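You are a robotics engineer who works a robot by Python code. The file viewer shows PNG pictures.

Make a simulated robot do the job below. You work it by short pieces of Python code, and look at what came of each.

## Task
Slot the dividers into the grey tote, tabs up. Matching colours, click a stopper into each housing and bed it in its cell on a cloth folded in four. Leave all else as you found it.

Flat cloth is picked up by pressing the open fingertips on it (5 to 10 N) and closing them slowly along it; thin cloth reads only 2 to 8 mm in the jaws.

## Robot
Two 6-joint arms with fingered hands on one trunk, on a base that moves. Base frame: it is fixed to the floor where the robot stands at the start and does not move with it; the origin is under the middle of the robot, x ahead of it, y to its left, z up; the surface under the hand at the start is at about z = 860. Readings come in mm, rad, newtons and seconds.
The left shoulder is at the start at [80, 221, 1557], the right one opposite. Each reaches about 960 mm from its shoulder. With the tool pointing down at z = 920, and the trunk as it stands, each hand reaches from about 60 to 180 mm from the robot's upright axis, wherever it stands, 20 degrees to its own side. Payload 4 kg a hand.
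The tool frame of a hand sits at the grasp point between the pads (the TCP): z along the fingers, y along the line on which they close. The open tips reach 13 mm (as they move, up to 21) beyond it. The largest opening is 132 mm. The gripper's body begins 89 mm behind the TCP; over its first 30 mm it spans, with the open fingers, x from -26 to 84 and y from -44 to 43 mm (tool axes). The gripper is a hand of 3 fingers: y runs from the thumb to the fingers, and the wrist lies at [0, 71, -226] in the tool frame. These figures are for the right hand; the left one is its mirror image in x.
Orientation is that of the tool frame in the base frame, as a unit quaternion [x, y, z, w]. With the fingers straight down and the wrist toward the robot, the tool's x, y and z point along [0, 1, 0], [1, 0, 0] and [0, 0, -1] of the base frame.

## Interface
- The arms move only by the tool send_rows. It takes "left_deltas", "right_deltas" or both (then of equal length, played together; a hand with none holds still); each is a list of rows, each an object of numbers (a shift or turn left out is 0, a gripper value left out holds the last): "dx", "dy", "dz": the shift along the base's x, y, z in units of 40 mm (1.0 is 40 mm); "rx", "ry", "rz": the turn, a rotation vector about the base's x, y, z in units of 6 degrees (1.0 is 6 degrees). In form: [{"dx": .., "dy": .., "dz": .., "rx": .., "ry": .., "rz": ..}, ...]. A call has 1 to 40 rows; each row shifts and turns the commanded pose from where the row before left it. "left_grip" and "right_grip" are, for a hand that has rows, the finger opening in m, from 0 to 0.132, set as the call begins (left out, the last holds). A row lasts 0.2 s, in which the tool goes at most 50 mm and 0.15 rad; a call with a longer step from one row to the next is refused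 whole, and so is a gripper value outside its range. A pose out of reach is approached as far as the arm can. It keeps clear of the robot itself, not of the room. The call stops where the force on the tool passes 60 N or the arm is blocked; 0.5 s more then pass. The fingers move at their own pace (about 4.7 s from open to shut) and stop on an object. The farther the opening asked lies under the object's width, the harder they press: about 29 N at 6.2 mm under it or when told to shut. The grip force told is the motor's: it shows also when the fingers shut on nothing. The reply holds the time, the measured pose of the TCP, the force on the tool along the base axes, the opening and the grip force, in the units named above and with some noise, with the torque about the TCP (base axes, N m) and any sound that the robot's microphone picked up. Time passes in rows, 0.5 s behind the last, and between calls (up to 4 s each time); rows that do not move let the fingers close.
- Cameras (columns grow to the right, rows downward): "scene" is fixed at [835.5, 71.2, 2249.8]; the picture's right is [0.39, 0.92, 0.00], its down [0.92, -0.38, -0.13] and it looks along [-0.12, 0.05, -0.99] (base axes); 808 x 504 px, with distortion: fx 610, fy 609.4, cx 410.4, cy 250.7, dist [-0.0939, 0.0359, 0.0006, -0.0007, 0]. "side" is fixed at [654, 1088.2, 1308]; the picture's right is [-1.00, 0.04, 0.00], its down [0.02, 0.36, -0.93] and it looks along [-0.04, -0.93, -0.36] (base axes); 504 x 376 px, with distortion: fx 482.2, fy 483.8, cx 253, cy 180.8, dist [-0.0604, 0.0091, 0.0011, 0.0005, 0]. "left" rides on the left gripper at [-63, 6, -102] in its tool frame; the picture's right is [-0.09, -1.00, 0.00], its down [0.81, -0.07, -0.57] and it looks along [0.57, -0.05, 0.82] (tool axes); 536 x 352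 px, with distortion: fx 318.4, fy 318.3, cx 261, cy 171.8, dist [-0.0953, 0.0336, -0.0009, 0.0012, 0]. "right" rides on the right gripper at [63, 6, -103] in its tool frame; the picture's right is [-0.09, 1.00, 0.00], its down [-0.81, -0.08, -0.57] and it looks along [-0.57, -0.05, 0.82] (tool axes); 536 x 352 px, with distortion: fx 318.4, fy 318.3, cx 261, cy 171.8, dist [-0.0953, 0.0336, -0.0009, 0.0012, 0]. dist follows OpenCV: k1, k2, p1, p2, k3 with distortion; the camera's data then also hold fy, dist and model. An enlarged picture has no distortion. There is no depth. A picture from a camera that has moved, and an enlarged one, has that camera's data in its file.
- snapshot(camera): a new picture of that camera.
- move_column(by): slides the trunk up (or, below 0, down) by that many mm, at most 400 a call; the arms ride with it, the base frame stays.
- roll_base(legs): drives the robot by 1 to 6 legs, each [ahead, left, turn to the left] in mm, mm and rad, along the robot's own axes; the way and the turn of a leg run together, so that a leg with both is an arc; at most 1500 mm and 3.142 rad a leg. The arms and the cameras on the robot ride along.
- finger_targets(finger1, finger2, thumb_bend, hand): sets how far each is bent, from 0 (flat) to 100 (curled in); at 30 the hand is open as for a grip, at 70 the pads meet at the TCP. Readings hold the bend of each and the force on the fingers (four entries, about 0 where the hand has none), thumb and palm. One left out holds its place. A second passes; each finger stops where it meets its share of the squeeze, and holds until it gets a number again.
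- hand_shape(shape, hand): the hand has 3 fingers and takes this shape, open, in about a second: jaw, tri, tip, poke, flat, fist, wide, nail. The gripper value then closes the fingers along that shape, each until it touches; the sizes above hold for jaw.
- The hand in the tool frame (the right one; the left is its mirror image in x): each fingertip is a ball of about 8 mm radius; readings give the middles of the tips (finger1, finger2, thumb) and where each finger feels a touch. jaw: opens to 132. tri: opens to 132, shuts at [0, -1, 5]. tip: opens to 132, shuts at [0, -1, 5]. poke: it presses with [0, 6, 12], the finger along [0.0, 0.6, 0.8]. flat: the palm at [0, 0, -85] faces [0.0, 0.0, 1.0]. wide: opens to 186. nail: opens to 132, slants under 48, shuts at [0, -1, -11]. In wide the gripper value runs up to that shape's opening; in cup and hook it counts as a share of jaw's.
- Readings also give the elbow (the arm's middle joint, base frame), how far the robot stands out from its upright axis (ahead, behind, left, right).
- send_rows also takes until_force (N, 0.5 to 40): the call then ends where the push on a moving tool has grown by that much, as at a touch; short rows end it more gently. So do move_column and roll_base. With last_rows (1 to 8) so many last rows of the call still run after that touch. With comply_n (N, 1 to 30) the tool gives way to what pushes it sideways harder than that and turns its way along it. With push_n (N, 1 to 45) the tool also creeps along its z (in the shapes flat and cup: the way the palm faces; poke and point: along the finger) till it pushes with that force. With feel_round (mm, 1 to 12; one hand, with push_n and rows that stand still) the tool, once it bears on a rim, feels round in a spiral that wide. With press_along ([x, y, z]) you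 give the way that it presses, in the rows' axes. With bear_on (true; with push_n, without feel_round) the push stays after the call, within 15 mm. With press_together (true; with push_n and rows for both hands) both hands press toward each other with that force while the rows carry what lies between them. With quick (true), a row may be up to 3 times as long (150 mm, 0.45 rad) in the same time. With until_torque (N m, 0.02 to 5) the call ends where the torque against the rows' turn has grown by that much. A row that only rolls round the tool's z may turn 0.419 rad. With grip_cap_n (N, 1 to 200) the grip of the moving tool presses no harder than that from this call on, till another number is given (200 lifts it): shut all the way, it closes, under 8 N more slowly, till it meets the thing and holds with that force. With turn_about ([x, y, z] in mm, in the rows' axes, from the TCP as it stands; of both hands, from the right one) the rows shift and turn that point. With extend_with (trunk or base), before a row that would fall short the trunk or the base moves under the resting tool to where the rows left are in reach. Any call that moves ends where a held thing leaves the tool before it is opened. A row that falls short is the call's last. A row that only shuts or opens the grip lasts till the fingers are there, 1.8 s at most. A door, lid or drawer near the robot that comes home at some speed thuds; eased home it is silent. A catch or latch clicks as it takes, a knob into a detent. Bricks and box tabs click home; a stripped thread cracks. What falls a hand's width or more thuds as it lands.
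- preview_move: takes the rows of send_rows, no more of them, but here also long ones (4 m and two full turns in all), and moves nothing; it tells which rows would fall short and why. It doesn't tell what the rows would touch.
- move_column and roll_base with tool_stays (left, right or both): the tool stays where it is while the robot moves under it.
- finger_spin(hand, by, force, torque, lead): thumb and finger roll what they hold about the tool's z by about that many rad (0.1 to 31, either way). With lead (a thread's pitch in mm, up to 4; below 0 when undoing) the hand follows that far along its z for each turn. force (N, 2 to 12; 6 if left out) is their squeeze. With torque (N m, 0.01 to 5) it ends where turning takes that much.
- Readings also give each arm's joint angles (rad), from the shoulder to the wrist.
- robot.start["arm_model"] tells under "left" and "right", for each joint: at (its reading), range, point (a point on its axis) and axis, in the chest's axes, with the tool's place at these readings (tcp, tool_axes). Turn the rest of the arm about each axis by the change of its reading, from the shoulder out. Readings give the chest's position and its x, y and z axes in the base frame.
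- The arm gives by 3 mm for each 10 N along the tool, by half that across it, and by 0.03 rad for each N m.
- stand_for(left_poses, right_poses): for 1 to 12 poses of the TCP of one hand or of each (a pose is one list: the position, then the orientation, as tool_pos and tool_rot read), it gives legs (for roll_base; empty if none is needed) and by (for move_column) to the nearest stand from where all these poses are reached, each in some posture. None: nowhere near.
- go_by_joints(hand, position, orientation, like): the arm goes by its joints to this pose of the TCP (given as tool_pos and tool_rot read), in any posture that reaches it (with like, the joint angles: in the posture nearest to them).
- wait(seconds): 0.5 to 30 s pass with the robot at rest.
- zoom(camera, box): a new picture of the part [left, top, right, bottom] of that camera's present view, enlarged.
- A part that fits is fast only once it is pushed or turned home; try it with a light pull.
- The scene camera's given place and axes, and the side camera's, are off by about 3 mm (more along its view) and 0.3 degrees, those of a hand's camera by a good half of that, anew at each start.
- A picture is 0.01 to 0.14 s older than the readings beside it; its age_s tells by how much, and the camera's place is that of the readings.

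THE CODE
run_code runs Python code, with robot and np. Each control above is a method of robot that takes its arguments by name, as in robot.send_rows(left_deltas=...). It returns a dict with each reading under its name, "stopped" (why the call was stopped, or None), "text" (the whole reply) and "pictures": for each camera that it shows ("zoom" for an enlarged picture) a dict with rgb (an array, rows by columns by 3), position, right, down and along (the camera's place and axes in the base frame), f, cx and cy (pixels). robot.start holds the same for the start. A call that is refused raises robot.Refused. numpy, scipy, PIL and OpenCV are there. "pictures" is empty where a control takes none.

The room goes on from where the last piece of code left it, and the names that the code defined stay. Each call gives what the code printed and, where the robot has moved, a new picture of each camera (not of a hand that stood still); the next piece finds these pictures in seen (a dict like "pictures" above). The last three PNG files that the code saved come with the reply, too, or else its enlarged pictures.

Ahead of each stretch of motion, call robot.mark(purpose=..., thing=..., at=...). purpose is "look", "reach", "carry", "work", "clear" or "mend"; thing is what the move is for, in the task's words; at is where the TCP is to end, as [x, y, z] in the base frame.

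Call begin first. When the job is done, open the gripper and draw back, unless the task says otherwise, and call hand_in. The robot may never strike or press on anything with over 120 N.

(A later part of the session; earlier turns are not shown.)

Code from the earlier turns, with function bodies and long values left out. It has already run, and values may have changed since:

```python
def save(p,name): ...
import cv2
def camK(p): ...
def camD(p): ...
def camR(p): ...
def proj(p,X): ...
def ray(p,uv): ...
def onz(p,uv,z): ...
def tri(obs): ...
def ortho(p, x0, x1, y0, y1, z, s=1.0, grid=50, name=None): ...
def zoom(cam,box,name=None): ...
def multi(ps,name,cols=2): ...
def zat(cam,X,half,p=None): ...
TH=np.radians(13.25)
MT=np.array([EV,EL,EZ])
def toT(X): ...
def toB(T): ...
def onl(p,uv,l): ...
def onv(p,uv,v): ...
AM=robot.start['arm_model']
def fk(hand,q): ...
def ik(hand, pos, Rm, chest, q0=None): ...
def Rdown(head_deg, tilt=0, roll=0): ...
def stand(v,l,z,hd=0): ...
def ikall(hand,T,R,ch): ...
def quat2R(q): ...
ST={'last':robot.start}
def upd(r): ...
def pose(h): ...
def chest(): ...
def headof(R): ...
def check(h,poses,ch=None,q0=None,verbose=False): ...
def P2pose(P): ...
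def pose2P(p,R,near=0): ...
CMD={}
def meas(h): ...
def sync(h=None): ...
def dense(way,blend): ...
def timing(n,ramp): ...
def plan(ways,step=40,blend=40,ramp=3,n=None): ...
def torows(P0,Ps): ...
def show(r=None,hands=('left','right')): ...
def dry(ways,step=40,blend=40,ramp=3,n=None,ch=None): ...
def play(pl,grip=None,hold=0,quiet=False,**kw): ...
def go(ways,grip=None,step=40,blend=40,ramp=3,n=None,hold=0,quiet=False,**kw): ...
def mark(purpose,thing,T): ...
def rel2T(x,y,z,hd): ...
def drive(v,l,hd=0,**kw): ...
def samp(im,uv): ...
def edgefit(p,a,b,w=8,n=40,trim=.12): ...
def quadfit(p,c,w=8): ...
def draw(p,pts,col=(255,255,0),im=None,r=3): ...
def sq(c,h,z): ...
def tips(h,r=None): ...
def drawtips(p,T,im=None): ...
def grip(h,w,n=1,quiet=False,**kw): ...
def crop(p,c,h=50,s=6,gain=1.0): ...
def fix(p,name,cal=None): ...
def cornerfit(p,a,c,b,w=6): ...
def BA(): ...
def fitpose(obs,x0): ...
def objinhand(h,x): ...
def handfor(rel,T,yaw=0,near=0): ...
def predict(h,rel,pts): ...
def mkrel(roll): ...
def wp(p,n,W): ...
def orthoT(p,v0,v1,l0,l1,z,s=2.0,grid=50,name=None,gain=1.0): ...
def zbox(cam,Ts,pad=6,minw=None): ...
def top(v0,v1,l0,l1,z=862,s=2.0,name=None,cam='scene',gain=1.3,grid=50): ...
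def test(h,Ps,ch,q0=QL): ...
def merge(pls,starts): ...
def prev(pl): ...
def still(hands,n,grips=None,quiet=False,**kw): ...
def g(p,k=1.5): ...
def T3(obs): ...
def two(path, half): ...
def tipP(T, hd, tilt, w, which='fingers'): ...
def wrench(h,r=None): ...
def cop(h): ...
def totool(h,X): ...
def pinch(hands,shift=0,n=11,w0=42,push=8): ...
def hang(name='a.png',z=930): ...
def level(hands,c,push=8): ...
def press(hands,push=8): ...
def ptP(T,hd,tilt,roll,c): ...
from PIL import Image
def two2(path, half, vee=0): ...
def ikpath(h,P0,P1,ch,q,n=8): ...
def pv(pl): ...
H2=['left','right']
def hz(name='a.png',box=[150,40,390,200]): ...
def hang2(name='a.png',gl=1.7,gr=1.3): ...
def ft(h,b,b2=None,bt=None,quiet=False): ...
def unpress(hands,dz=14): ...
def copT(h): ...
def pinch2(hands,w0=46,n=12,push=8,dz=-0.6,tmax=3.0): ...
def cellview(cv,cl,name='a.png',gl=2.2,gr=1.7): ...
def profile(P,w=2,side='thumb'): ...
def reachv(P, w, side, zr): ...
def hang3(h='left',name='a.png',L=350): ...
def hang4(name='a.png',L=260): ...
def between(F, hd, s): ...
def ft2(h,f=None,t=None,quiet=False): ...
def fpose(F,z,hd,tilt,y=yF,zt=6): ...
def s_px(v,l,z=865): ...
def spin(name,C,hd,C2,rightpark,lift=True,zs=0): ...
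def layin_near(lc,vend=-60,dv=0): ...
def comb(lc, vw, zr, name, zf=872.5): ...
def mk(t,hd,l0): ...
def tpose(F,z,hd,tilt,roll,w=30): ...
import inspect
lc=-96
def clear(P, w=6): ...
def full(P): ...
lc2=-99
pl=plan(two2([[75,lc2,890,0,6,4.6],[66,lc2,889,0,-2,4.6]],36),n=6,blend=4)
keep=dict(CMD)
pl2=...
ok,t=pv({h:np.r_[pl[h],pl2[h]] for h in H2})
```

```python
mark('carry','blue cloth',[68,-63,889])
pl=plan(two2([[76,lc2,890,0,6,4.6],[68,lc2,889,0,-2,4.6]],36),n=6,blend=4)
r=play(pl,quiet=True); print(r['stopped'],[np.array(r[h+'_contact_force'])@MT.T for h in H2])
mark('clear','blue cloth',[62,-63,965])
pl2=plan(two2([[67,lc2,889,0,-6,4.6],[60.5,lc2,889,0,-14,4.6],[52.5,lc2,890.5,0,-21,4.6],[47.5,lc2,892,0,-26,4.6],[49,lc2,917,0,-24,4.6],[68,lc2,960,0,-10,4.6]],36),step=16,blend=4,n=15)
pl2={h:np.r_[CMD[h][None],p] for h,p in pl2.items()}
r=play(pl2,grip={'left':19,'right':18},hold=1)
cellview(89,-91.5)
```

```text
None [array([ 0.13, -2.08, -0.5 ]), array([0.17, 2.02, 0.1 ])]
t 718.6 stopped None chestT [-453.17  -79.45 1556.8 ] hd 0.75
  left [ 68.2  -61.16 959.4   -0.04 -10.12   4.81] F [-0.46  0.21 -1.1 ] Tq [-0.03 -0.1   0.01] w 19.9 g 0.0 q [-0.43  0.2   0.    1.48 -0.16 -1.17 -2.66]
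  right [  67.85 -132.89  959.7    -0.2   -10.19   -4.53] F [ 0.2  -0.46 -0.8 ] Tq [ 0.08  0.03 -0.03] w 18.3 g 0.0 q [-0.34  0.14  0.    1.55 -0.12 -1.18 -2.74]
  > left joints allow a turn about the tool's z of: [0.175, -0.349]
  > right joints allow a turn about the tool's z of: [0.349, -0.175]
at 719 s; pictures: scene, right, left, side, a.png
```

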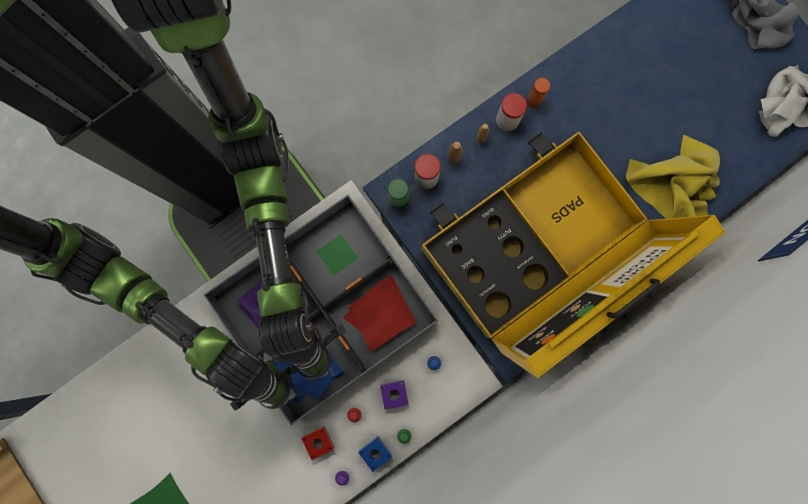

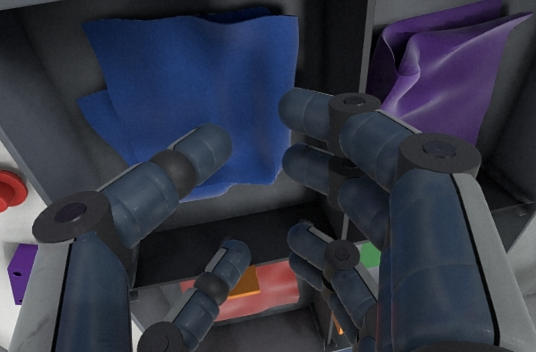

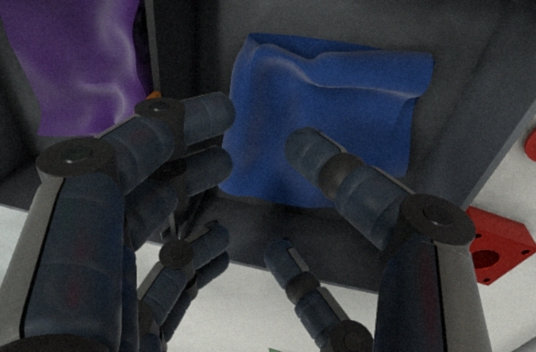

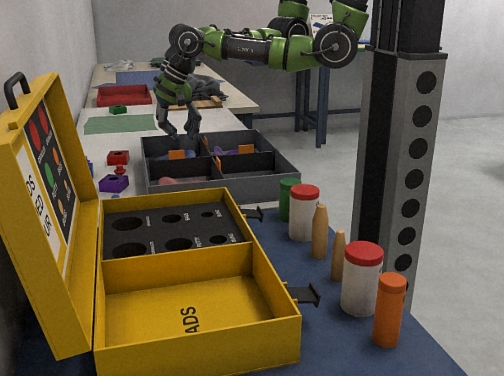

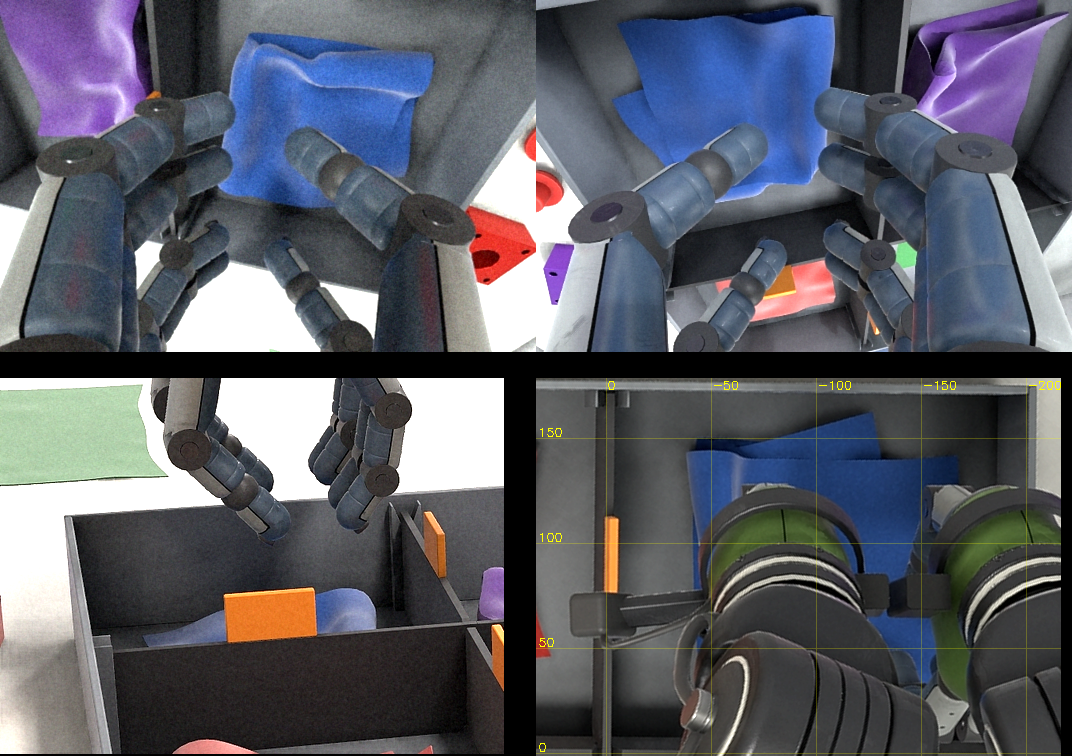

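```python
a=orthoT(fix(robot.snapshot(camera='left')['pictures']['left'],'left'),0,180,-195,5,874,2.7,25,None,2.3)
b=orthoT(fix(robot.snapshot(camera='right')['pictures']['right'],'right'),0,180,-195,5,874,2.7,25,None,1.9)
multi([a,b],'a.png')
zr=fix(zoom('right',[60,0,320,170]),'right'); Image.fromarray(cv2.resize(g(zr,2.2),None,fx=2,fy=2,interpolation=cv2.INTER_CUBIC)).save('b.png')
```

```text
at 719 s; pictures: a.png, b.png
```

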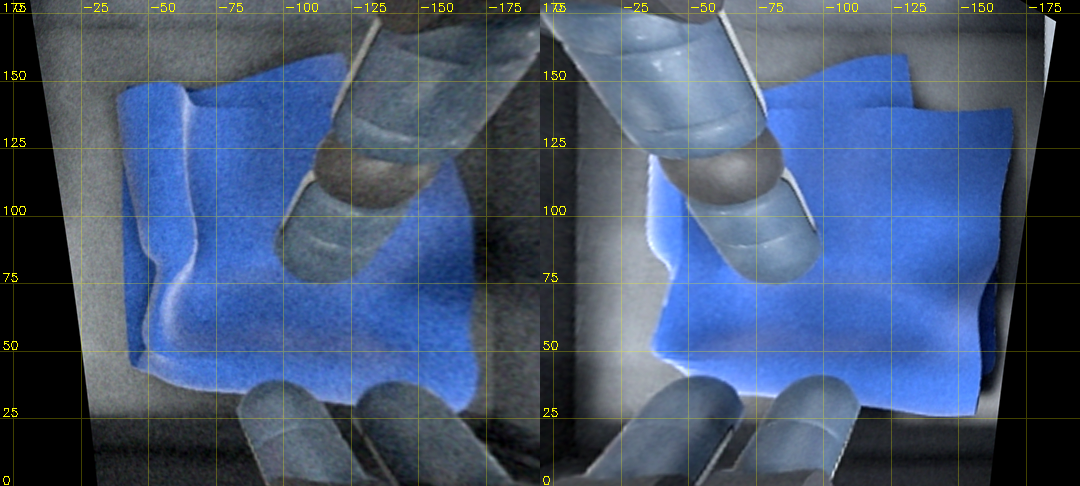

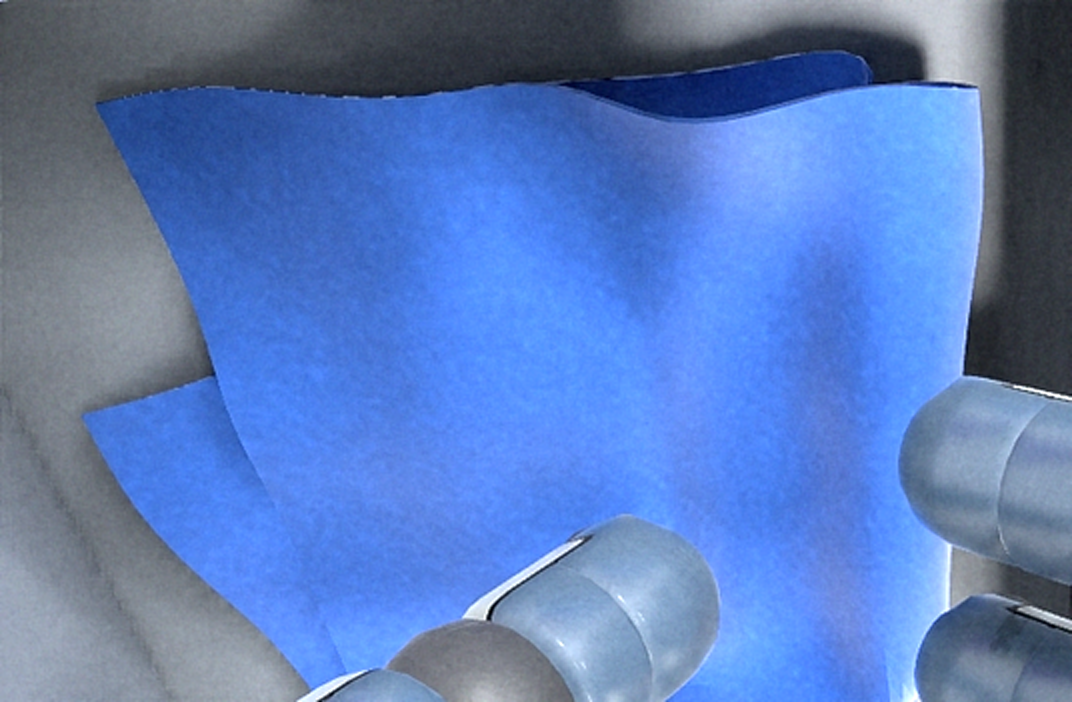

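```python
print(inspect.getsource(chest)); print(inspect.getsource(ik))
for zc in (1557,1500,1450):
  for vs in (-452,):
    ch=(toB([vs,-610,zc]),TH)
    out=[]
    for h,P in (('left',[226,-520,876,0,-0.4,0]),('right',[222,-725,876,0,-0.4,0])):
        P=np.array(P,float); P0=np.array([68,P[1],960,0,-10,0.])
        w,m,q=check(h,[P2pose(P0+(P-P0)*k) for k in np.linspace(0,1,10)],ch=ch); out.append((round(w,1),round(m,2),np.round(q,2)))
    print(zc,vs,out)
print(np.array(AM['right']['range']))
print(ST['last']['text'][-900:])
```

```text
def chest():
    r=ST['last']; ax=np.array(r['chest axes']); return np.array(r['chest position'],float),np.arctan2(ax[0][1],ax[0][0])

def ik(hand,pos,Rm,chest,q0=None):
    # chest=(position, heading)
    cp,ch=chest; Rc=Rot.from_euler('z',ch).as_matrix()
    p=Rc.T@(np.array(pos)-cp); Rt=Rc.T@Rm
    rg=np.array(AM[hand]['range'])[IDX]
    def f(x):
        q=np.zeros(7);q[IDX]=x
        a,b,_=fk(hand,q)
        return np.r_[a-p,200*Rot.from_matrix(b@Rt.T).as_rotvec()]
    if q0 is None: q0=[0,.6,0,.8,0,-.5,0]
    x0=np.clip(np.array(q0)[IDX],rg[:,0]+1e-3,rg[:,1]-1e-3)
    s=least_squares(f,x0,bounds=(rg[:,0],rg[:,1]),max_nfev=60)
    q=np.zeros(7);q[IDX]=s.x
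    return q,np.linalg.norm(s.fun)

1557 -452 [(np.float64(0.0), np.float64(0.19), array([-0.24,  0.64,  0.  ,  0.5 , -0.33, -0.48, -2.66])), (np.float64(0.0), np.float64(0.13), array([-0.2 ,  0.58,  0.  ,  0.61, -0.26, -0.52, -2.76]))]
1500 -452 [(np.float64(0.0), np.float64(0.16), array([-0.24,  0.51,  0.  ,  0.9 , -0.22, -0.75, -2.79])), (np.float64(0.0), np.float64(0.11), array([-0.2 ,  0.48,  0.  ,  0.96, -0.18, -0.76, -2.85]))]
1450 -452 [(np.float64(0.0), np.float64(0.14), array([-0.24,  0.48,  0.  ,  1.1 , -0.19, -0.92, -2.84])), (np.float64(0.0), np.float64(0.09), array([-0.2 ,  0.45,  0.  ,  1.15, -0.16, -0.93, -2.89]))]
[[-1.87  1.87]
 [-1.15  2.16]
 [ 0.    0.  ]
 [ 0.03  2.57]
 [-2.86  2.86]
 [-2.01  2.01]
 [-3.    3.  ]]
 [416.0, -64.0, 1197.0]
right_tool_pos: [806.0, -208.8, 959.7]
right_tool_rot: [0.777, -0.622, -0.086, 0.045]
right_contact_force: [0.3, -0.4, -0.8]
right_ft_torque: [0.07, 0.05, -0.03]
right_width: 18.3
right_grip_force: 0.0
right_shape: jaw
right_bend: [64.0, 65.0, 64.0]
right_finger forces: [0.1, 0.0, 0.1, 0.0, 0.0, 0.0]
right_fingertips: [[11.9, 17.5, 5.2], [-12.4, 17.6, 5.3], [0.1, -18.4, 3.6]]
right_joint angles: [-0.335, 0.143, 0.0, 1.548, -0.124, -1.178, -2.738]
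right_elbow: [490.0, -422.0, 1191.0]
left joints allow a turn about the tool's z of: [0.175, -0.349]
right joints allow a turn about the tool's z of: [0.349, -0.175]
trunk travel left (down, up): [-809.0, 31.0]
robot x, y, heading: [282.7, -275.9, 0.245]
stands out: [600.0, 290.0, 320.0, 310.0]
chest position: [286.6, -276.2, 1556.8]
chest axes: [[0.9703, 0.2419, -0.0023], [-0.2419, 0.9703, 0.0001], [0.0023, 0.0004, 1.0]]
at 719 s; pictures: none, as the robot has not moved
```

```python
mark('reach','green cloth',[226,-520,879])
r=drive(-449,-592)
sync()
print(chest()[0],toT(chest()[0]))
a=orthoT(fix(robot.snapshot(camera='left')['pictures']['left'],'left'),50,390,-850,-450,861.5,1.4,50,None,1.5)
b=orthoT(fix(robot.snapshot(camera='right')['pictures']['right'],'right'),50,390,-850,-450,861.5,1.4,50,None,1.2)
multi([a,b],'a.png')
```

```text
t 721.5 stopped None chestT [-447.08 -583.25 1556.8 ] hd 0.42
  left [  74.38 -564.99  959.7    -0.29  -10.18    4.74] F [-0.73 -0.03 -0.3 ] Tq [ 0.   -0.12  0.01] w 19.9 g 0.1 q [-0.43  0.19  0.    1.48 -0.15 -1.17 -2.67]
  right [  74.06 -637.03  959.6    -0.44  -10.09   -4.74] F [ 0.37 -0.6  -0.1 ] Tq [ 0.07  0.03 -0.02] w 18.3 g 0.1 q [-0.34  0.14  0.    1.55 -0.13 -1.18 -2.74]
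[ 408.  -765.2 1556.8] [-447.08 -583.25 1556.8 ]
at 721 s; pictures: scene, right, left, side, a.png
```

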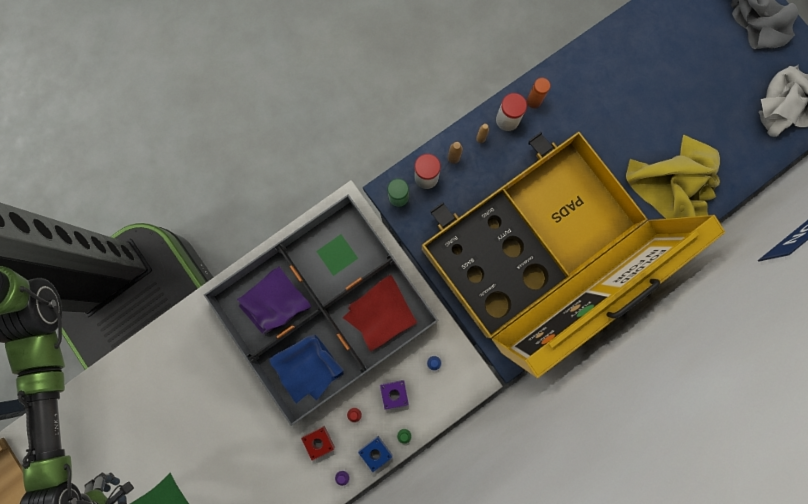

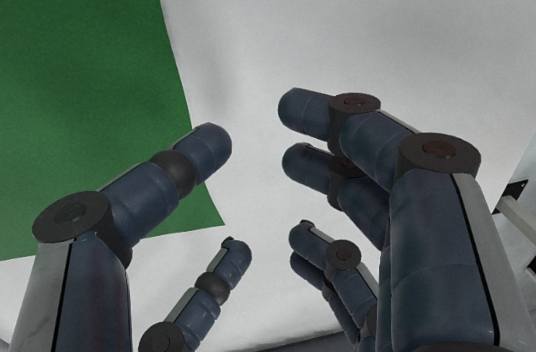

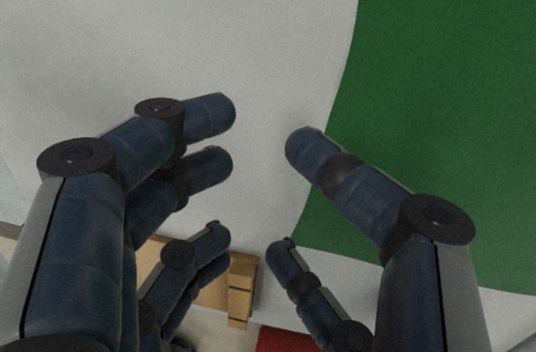

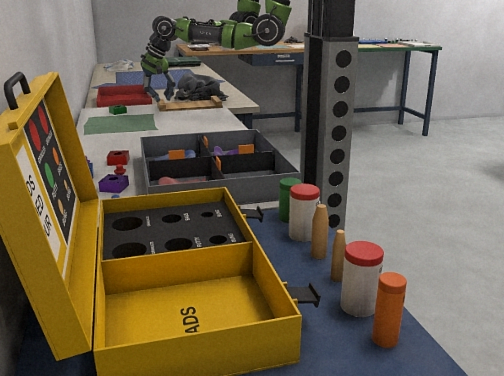

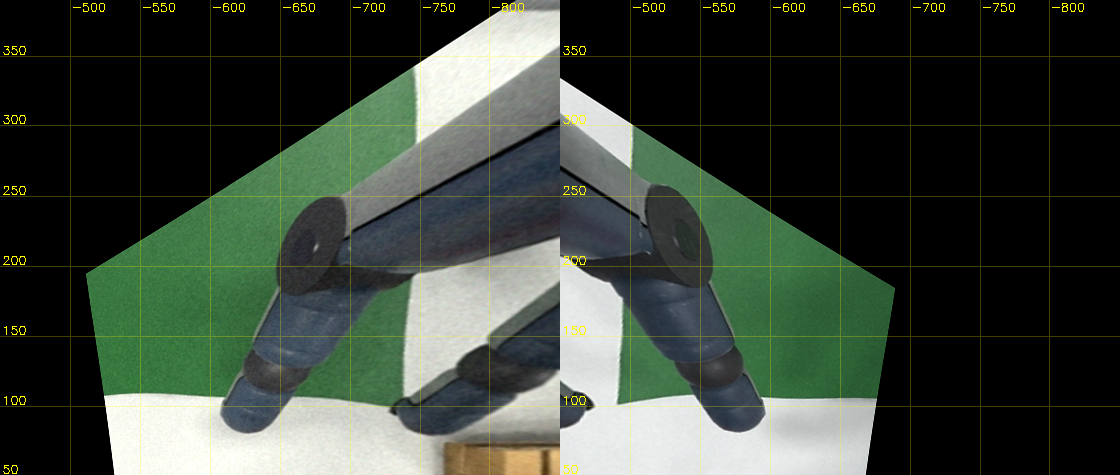

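```python
pl=plan({'left':[[170,-530,945,0,-3,1],[226,-520,912,0,-0.4,0]],'right':[[165,-700,945,-1,-3,-1],[222,-722,912,-1,-0.4,0]]},step=26,blend=30)
if prev(pl):
    r=play(pl,grip={'left':34,'right':34},hold=1)
    a=orthoT(fix(robot.snapshot(camera='left')['pictures']['left'],'left'),70,390,-850,-450,861.5,1.4,50,None,1.5)
    b=orthoT(fix(robot.snapshot(camera='right')['pictures']['right'],'right'),70,390,-850,-450,861.5,1.4,50,None,1.2)
    c_=top(70,390,-850,-450,861.5,1.4,cam='side',gain=1.2)
    multi([a,b,c_],'a.png')
```

```text
left rows 10 ik err 0.0 margin 0.27 [-0.3   0.56  0.    0.76 -0.29 -0.67 -2.68]
right rows 10 ik err 0.0 margin 0.13 [-0.15  0.46  0.    0.93 -0.17 -0.71 -2.87]
every row is in reach
t 724.0 stopped None chestT [-445.58 -578.16 1556.8 ] hd 0.42
  left [ 226.11 -517.5   911.6    -0.02   -0.61    0.34] F [-0.35  0.7   0.1 ] Tq [-0.14 -0.06  0.01] w 33.5 g 0.0 q [-0.3   0.54  0.    0.8  -0.29 -0.69 -2.68]
  right [ 222.41 -719.94  912.     -0.91   -0.48   -0.05] F [ 0.27 -0.17 -0.4 ] Tq [ 0.02 -0.01 -0.04] w 33.5 g 0.0 q [-0.14  0.44  0.    0.97 -0.16 -0.73 -2.89]
  > left joints allow a turn about the tool's z of: [0.175, -0.698]
  > right joints allow a turn about the tool's z of: [1.222, 0.0]
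at 724 s; pictures: scene, right, left, side, a.png
```

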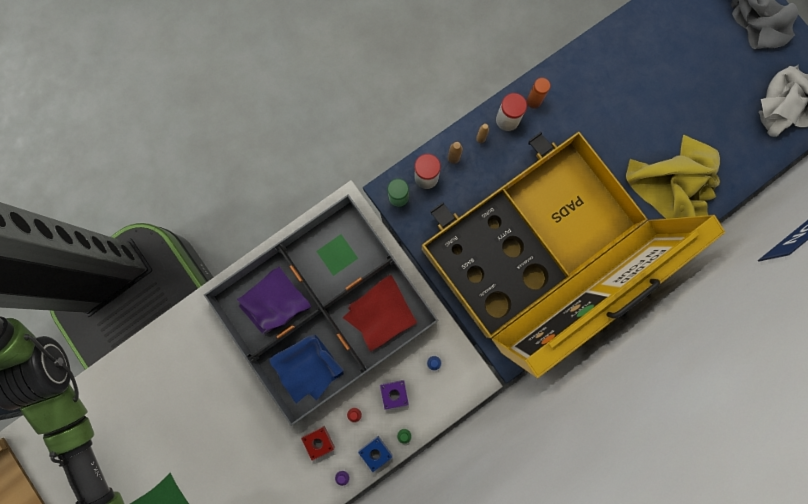

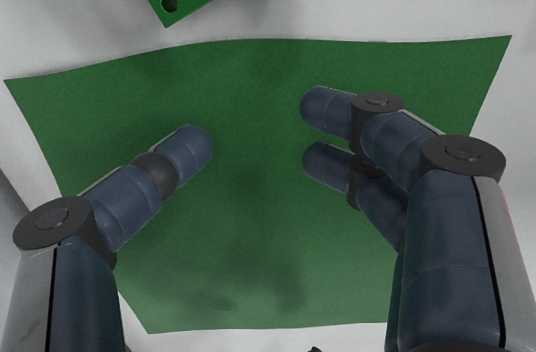

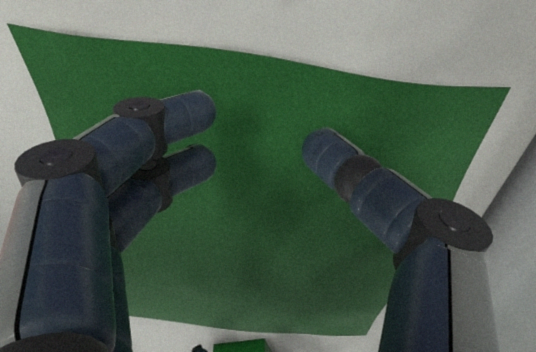

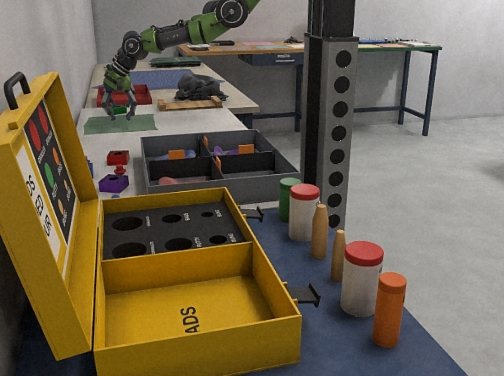

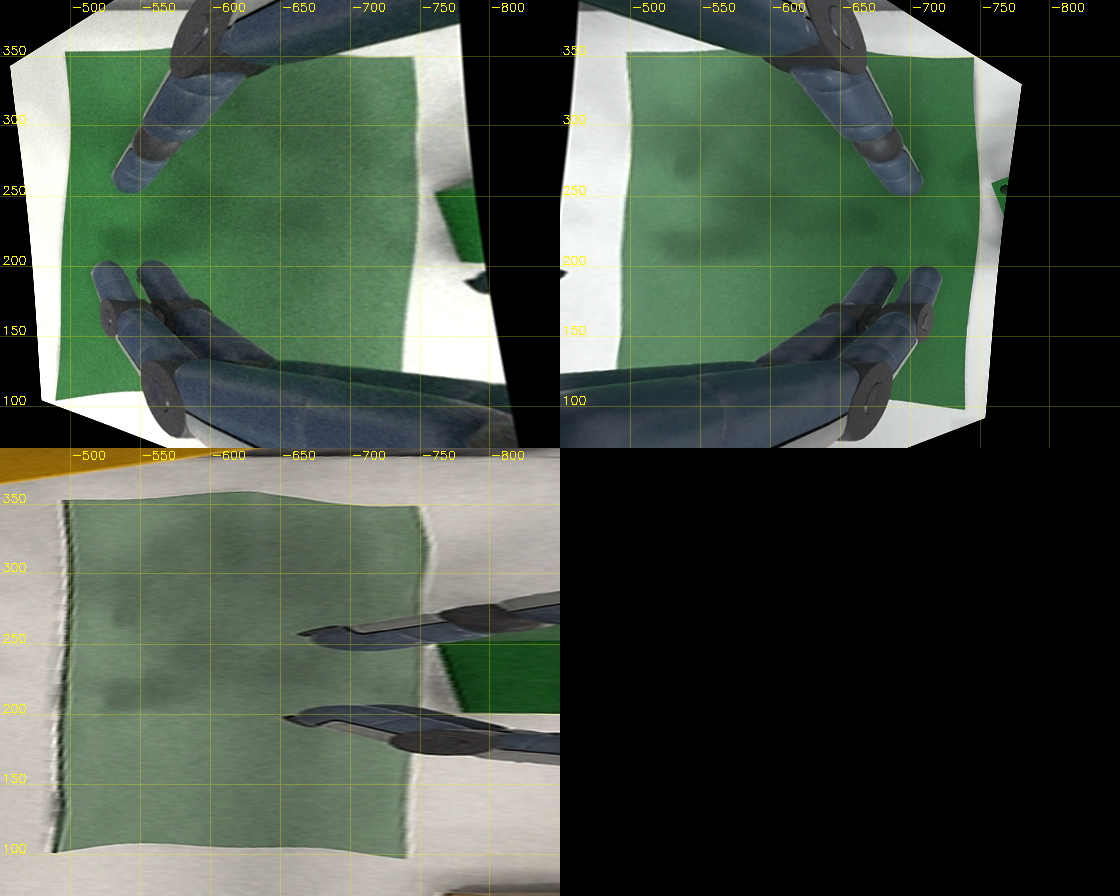

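```python
sync()
pl=plan({'left':[[229,-519,879,-1.2,-0.4,0]],'right':[[224.5,-724,879,-1.4,-0.4,0]]},n=6)
ok,t=pv(pl); print(ok)
r=play(pl,hold=1,quiet=True); print(meas('left'),meas('right'),r['stopped'])
mark('work','green cloth',[229,-519,875])
c=press(H2)
r=pinch(H2,n=10,w0=34)
hz('a.png')
```

```text
True
[ 229.17 -519.35  880.2    -1.32   -0.2    -0.43] [ 223.76 -724.68  879.5    -1.32   -0.36    0.29] None
{'left': (np.float64(16.7), np.float64(-9.6), array([ 230.33, -519.63,  874.6 ,   -1.48,   -0.18,   -0.59])), 'right': (np.float64(24.4), np.float64(-9.0), array([ 224.18, -723.75,  874.9 ,   -1.23,   -0.36,    0.29]))}
{'left': (np.float64(14.5), np.float64(-9.0), np.float64(-0.72)), 'right': (np.float64(9.5), np.float64(-7.4), np.float64(-1.0))}
{'left': (np.float64(-3.4), np.float64(-10.5), np.float64(-0.68)), 'right': (np.float64(-13.0), np.float64(-7.6), np.float64(-0.93))}
t 735.2 stopped None chestT [-448.29 -578.35 1556.9 ] hd 0.42
  left [ 231.86 -521.42  874.7    -1.64   -0.79   -0.24] F [-1.4  -3.78  8.2 ] Tq [-0.1  -0.15 -0.03] w 0.0 g 25.1 q [-0.3   0.77  0.    0.25 -0.47 -0.39 -2.5 ]
  right [ 226.09 -723.07  875.3    -1.23   -0.66    0.09] F [0.48 2.46 8.5 ] Tq [ 0.11 -0.03  0.  ] w 0.0 g 25.4 q [-0.14  0.53  0.    0.71 -0.2  -0.56 -2.84]
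  > left joints allow a turn about the tool's z of: [0.0, 0.0]
  > right joints allow a turn about the tool's z of: [0.698, 0.0]
left [[-12.4, 1.5, 4.5], [12.6, 4.5, 5.5], [-0.7, -7.5, 4.2]]
right [[11.5, 4.7, 4.8], [-12.3, 3.7, 6.2], [-0.1, -10.1, 4.6]]
at 735 s; pictures: scene, right, left, side, a.png
```

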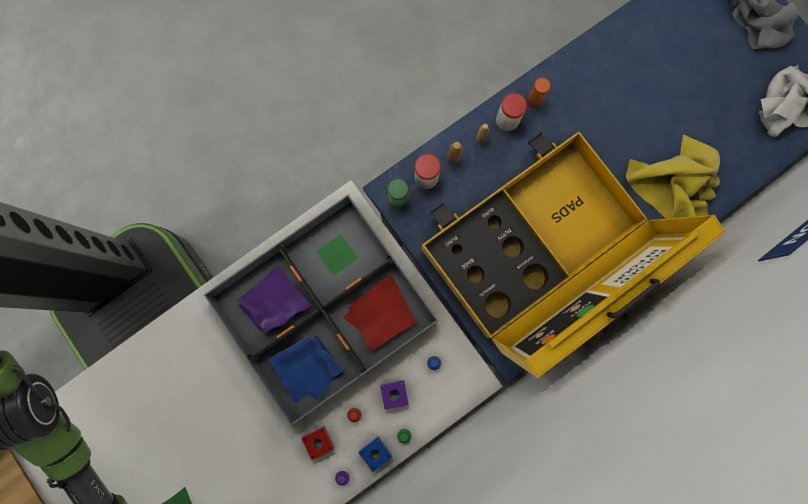

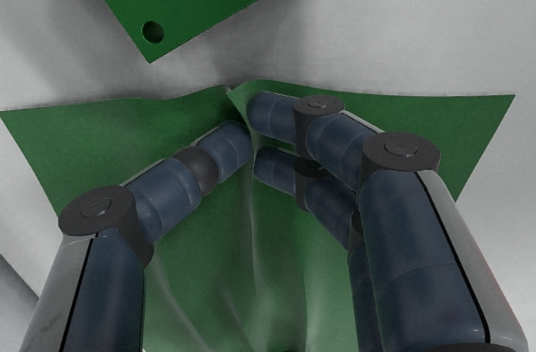

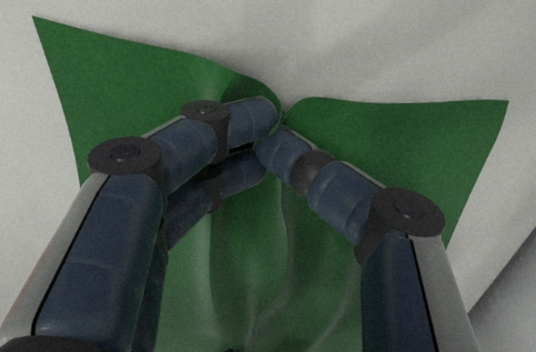

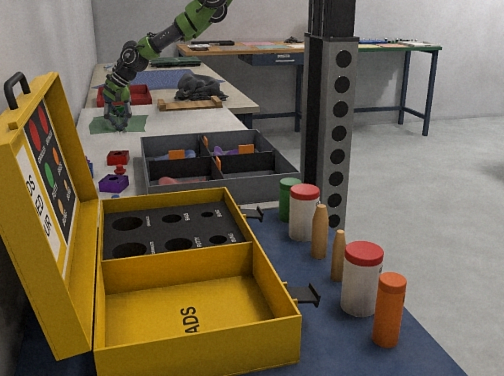

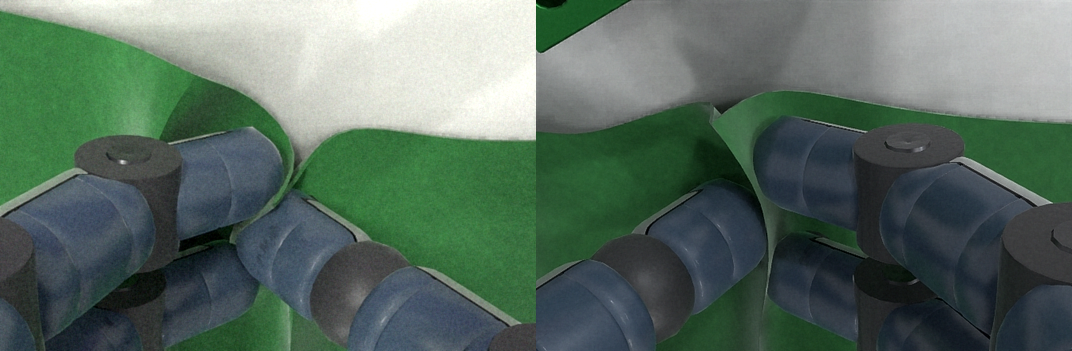

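```python
sync()
L0,R0=CMD['left'],CMD['right']; c0=(L0+R0)/2; half=np.linalg.norm(L0[:2]-R0[:2])/2; print(c0,half)
half=100.0
W=two([[c0[0],c0[1],905,-1.5,-0.6],[222,-618,1000,-1,0],[150,-592,1022,-1,3],[42,-555,1014,-2,9]],half)
pl=plan(W,step=22,blend=30)
ok,t=pv(pl); print(ok,t[:300])
mark('work','green cloth',pl['left'][-1])
if ok:
    r=play(pl,hold=2)
    hang2()
PS=fix(robot.snapshot(camera='scene')['pictures']['scene'],'scene')
print(proj(PS,toB([[-150,-680,862],[0,-690,862],[-170,-620,862],[80,-620,862]])))
```

```text
[ 228.98 -622.25  875.     -1.44   -0.73   -0.07] 100.86391822648969
True every row is in reach
left fingertips at the last pose, as now bent (base frame): [[851.0, -515.0, 1005.0], [854.0, -539.0, 1005.0], [862.0, -525.0, 1007.0]]
right fingertips at the last pose, as now bent (base frame): [[894.0, -738.0, 1003.0], [890.0, -714.0, 1002.0], [906.0, -723.0, 1006.0]]
t 739.2 stopped None chestT [-448.74 -577.63 1556.8 ] hd 0.42
  left [  41.53 -452.77 1011.4    -1.45    8.56   -0.01] F [-0.64 -2.73 -0.4 ] Tq [-0.1  -0.08 -0.03] w 0.0 g 25.3 q [-0.3  -0.15  0.    1.96 -0.24 -0.99 -2.83]
  right [  35.66 -655.73 1009.3    -2.02    8.22    0.08] F [-0.26  2.83  0.2 ] Tq [ 0.07 -0.06 -0.01] w 0.0 g 25.2 q [-0.45 -0.12  0.    1.93 -0.41 -1.06 -2.59]
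  > left joints allow a turn about the tool's z of: [0.0, -1.745]
  > right joints allow a turn about the tool's z of: [1.571, -0.175]
[[ 42.91 428.61]
 [ 73.97 486.43]
 [ 59.43 406.09]
 [117.97 498.24]]
at 743 s; pictures: scene, right, left, side, a.png
```

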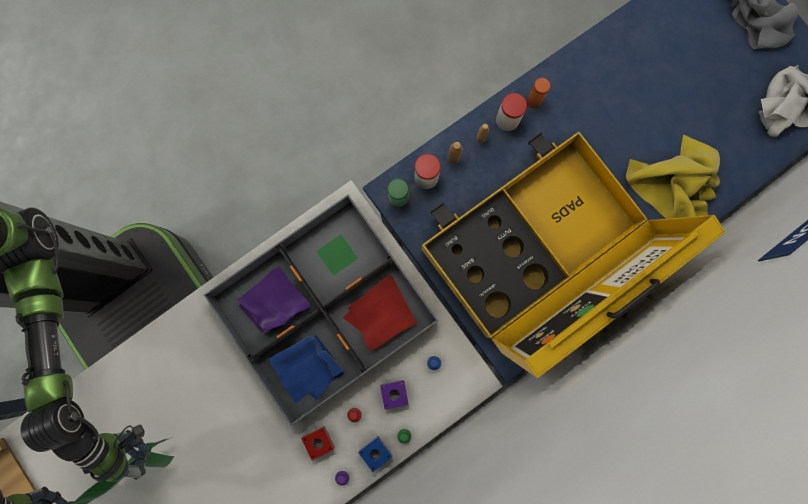

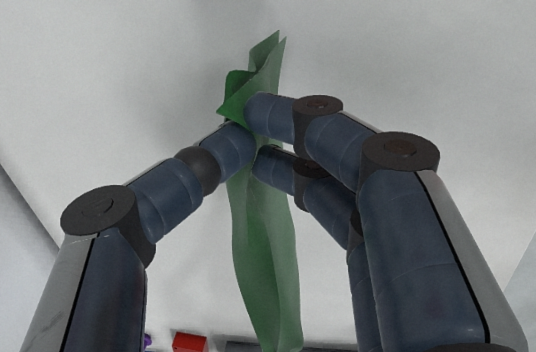

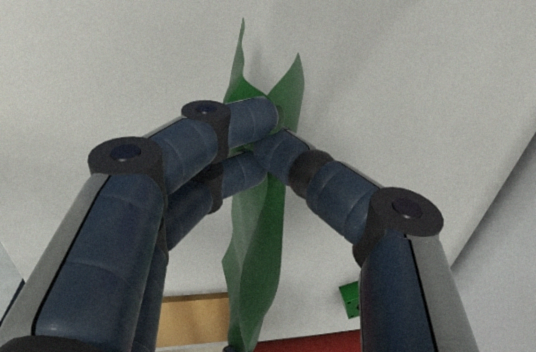

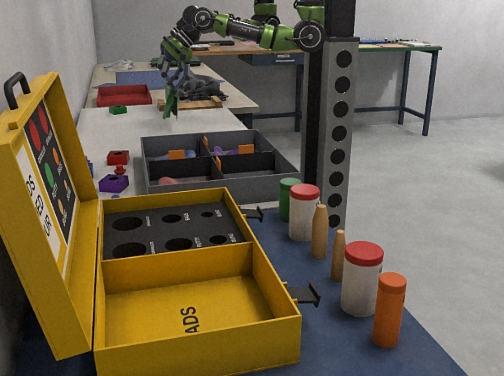

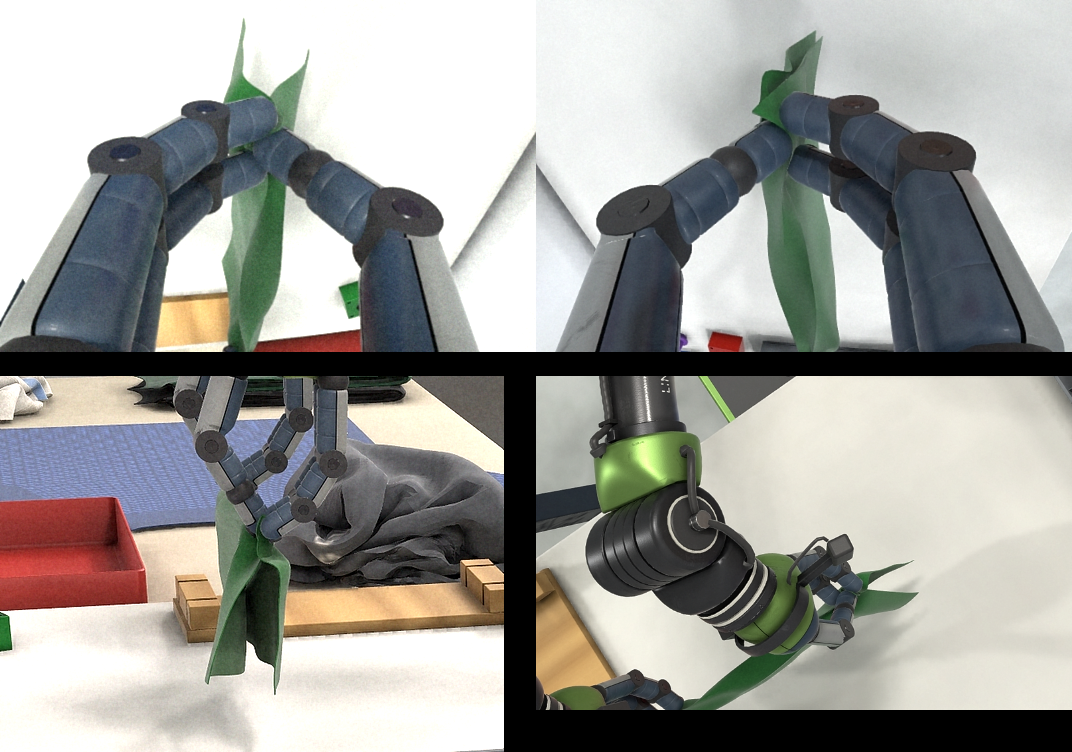

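```python
sync(); lc=-556
pl=plan(two([[36,lc,1000,-3,11],[21,lc,983,-5,17],[-21,lc,943,-8,23],[-65,lc,905,-11,27],[-95,lc,888,-13,28],[-116,lc,886,-14,28]],100.5),step=18,blend=16)
ok,t=pv(pl); print(ok,t[:300],len(pl['left']))
if ok:
    mark('work','green cloth',pl['left'][-1])
    r=play(pl,hold=1)
    top(-200,60,-720,-390,864,2.4,'a.png',gain=1.5)
    a=orthoT(fix(robot.snapshot(camera='left')['pictures']['left'],'left'),-200,60,-720,-390,866,1.6,50,None,1.8)
    b=orthoT(fix(robot.snapshot(camera='right')['pictures']['right'],'right'),-200,60,-720,-390,866,1.6,50,None,1.5)
    multi([a,b],'b.png')
```

```text
True every row is in reach
left fingertips at the last pose, as now bent (base frame): [[728.0, -550.0, 880.0], [726.0, -574.0, 879.0], [734.0, -562.0, 885.0]]
right fingertips at the last pose, as now bent (base frame): [[722.0, -776.0, 879.0], [723.0, -752.0, 878.0], [733.0, -764.0, 886.0]] 17
t 752.3 stopped None chestT [-450.19 -577.69 1556.8 ] hd 0.43
  left [ -92.12 -458.39  886.2   -14.14   28.17    0.11] F [-0.97 -1.52 -0.1 ] Tq [-0.12 -0.09 -0.04] w 0.0 g 24.6 q [-0.49 -0.56  0.    1.74 -1.61 -0.22 -1.44]
  right [-140.89 -653.3   886.3   -14.21   28.25   -0.16] F [-0.08  2.28  0.3 ] Tq [-0.01 -0.08  0.03] w 0.0 g 25.2 q [-1.23 -0.41  0.    1.66 -1.23 -1.38 -1.29]
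  > left joints allow a turn about the tool's z of: [0.0, -5.934]
  > right joints allow a turn about the tool's z of: [4.712, -1.047]
at 755 s; pictures: scene, right, left, side, a.png, b.png
```

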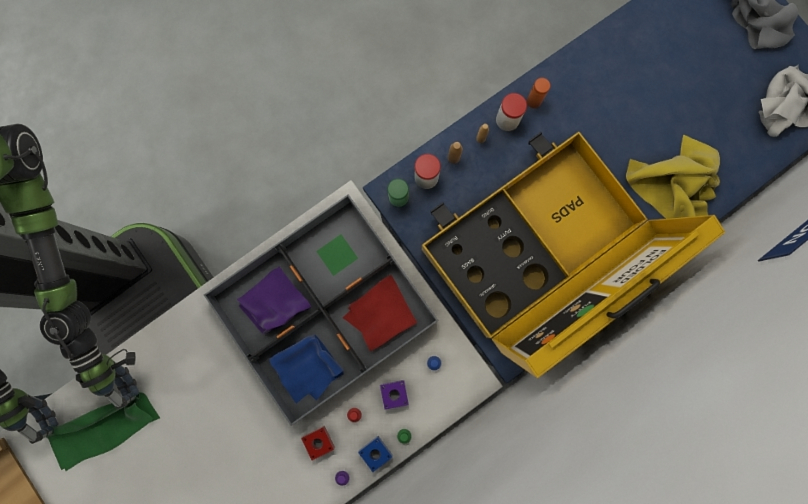

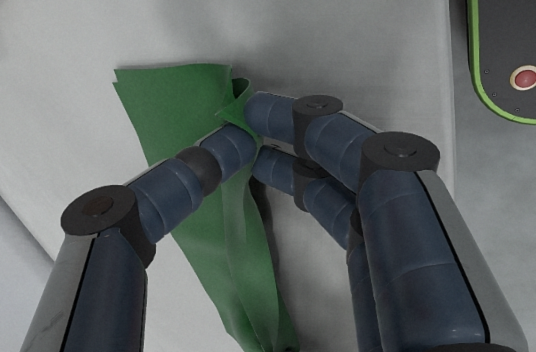

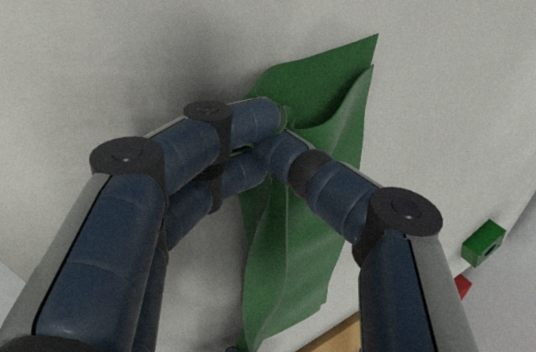

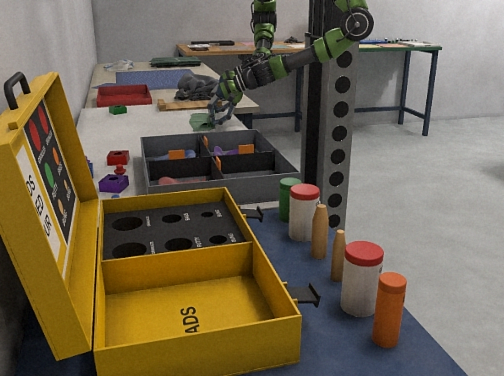

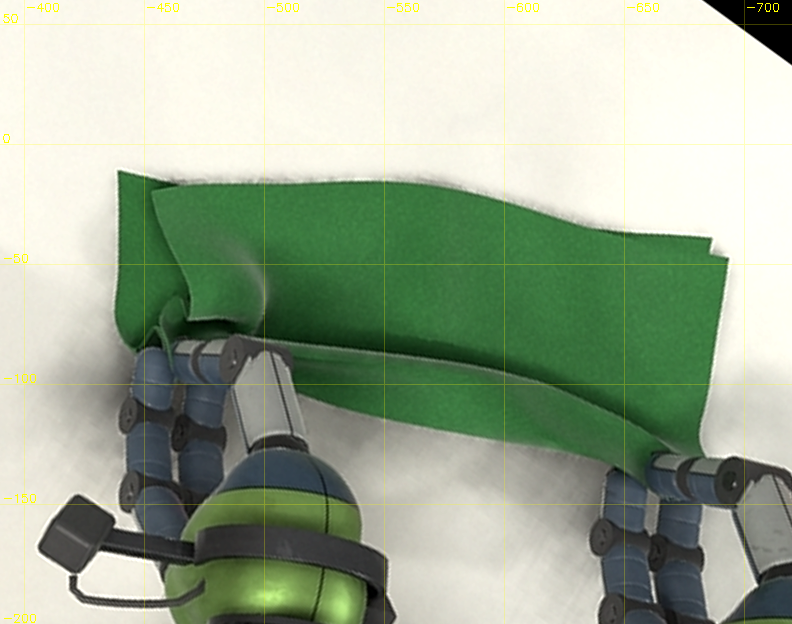

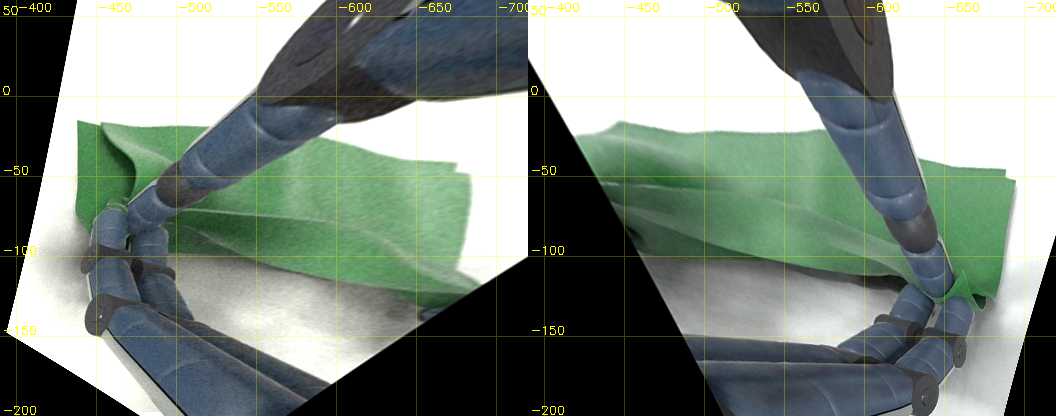

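```python
mark('clear','green cloth',[-116,-452,925])
sync()
pl={}
for h in H2:
    P=CMD[h].copy(); d=np.array([np.cos(np.radians(P[3])),np.sin(np.radians(P[3]))])
    pl[h]=np.array([P+np.r_[-d*a,b,0,-c,0] for a,b,c in [(0,0,0),(1,1.5,0),(4,2,0),(9,4,1),(16,9,3),(22,17,7),(25,26,12),(24,34,16),(22,38,19)]])
ok,t=pv(pl); print(ok,t[:300])
if ok:
    r=play(pl,grip={'left':26,'right':26},hold=1)
    top(-200,60,-720,-390,864,2.6,'a.png',gain=1.5)
    zr=fix(zoom('right',[40,20,330,352]),'right'); zl=fix(zoom('left',[200,10,480,352]),'left')
    SD=zbox('side',[[a,-560,b] for a in (-170,0) for b in (850,930)])
    multi([g(zl,2.0),g(zr,1.7),g(SD,1.7)],'b.png')
```

```text
True every row is in reach
left fingertips at the last pose, as now bent (base frame): [[704.0, -550.0, 918.0], [702.0, -574.0, 917.0], [711.0, -562.0, 921.0]]
right fingertips at the last pose, as now bent (base frame): [[698.0, -775.0, 918.0], [699.0, -751.0, 917.0], [710.0, -763.0, 920.0]]
t 759.8 stopped None chestT [-450.12 -577.81 1556.8 ] hd 0.42
  left [-111.76 -453.25  922.7   -14.24    9.32   -0.16] F [-0.85 -0.11 -0.8 ] Tq [-0.02 -0.16  0.01] w 26.5 g 0.0 q [-0.43 -0.55  0.    1.98 -0.24 -0.6  -2.82]
  right [-160.81 -648.92  923.    -14.31    9.25   -0.09] F [0.41 0.01 0.2 ] Tq [-0.    0.04 -0.03] w 25.7 g 0.2 q [-1.02 -0.46  0.    1.94 -0.86 -1.29 -1.69]
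  > left joints allow a turn about the tool's z of: [0.0, -2.269]
  > right joints allow a turn about the tool's z of: [1.222, -0.873]
at 760 s; pictures: scene, right, left, side, a.png, b.png
```

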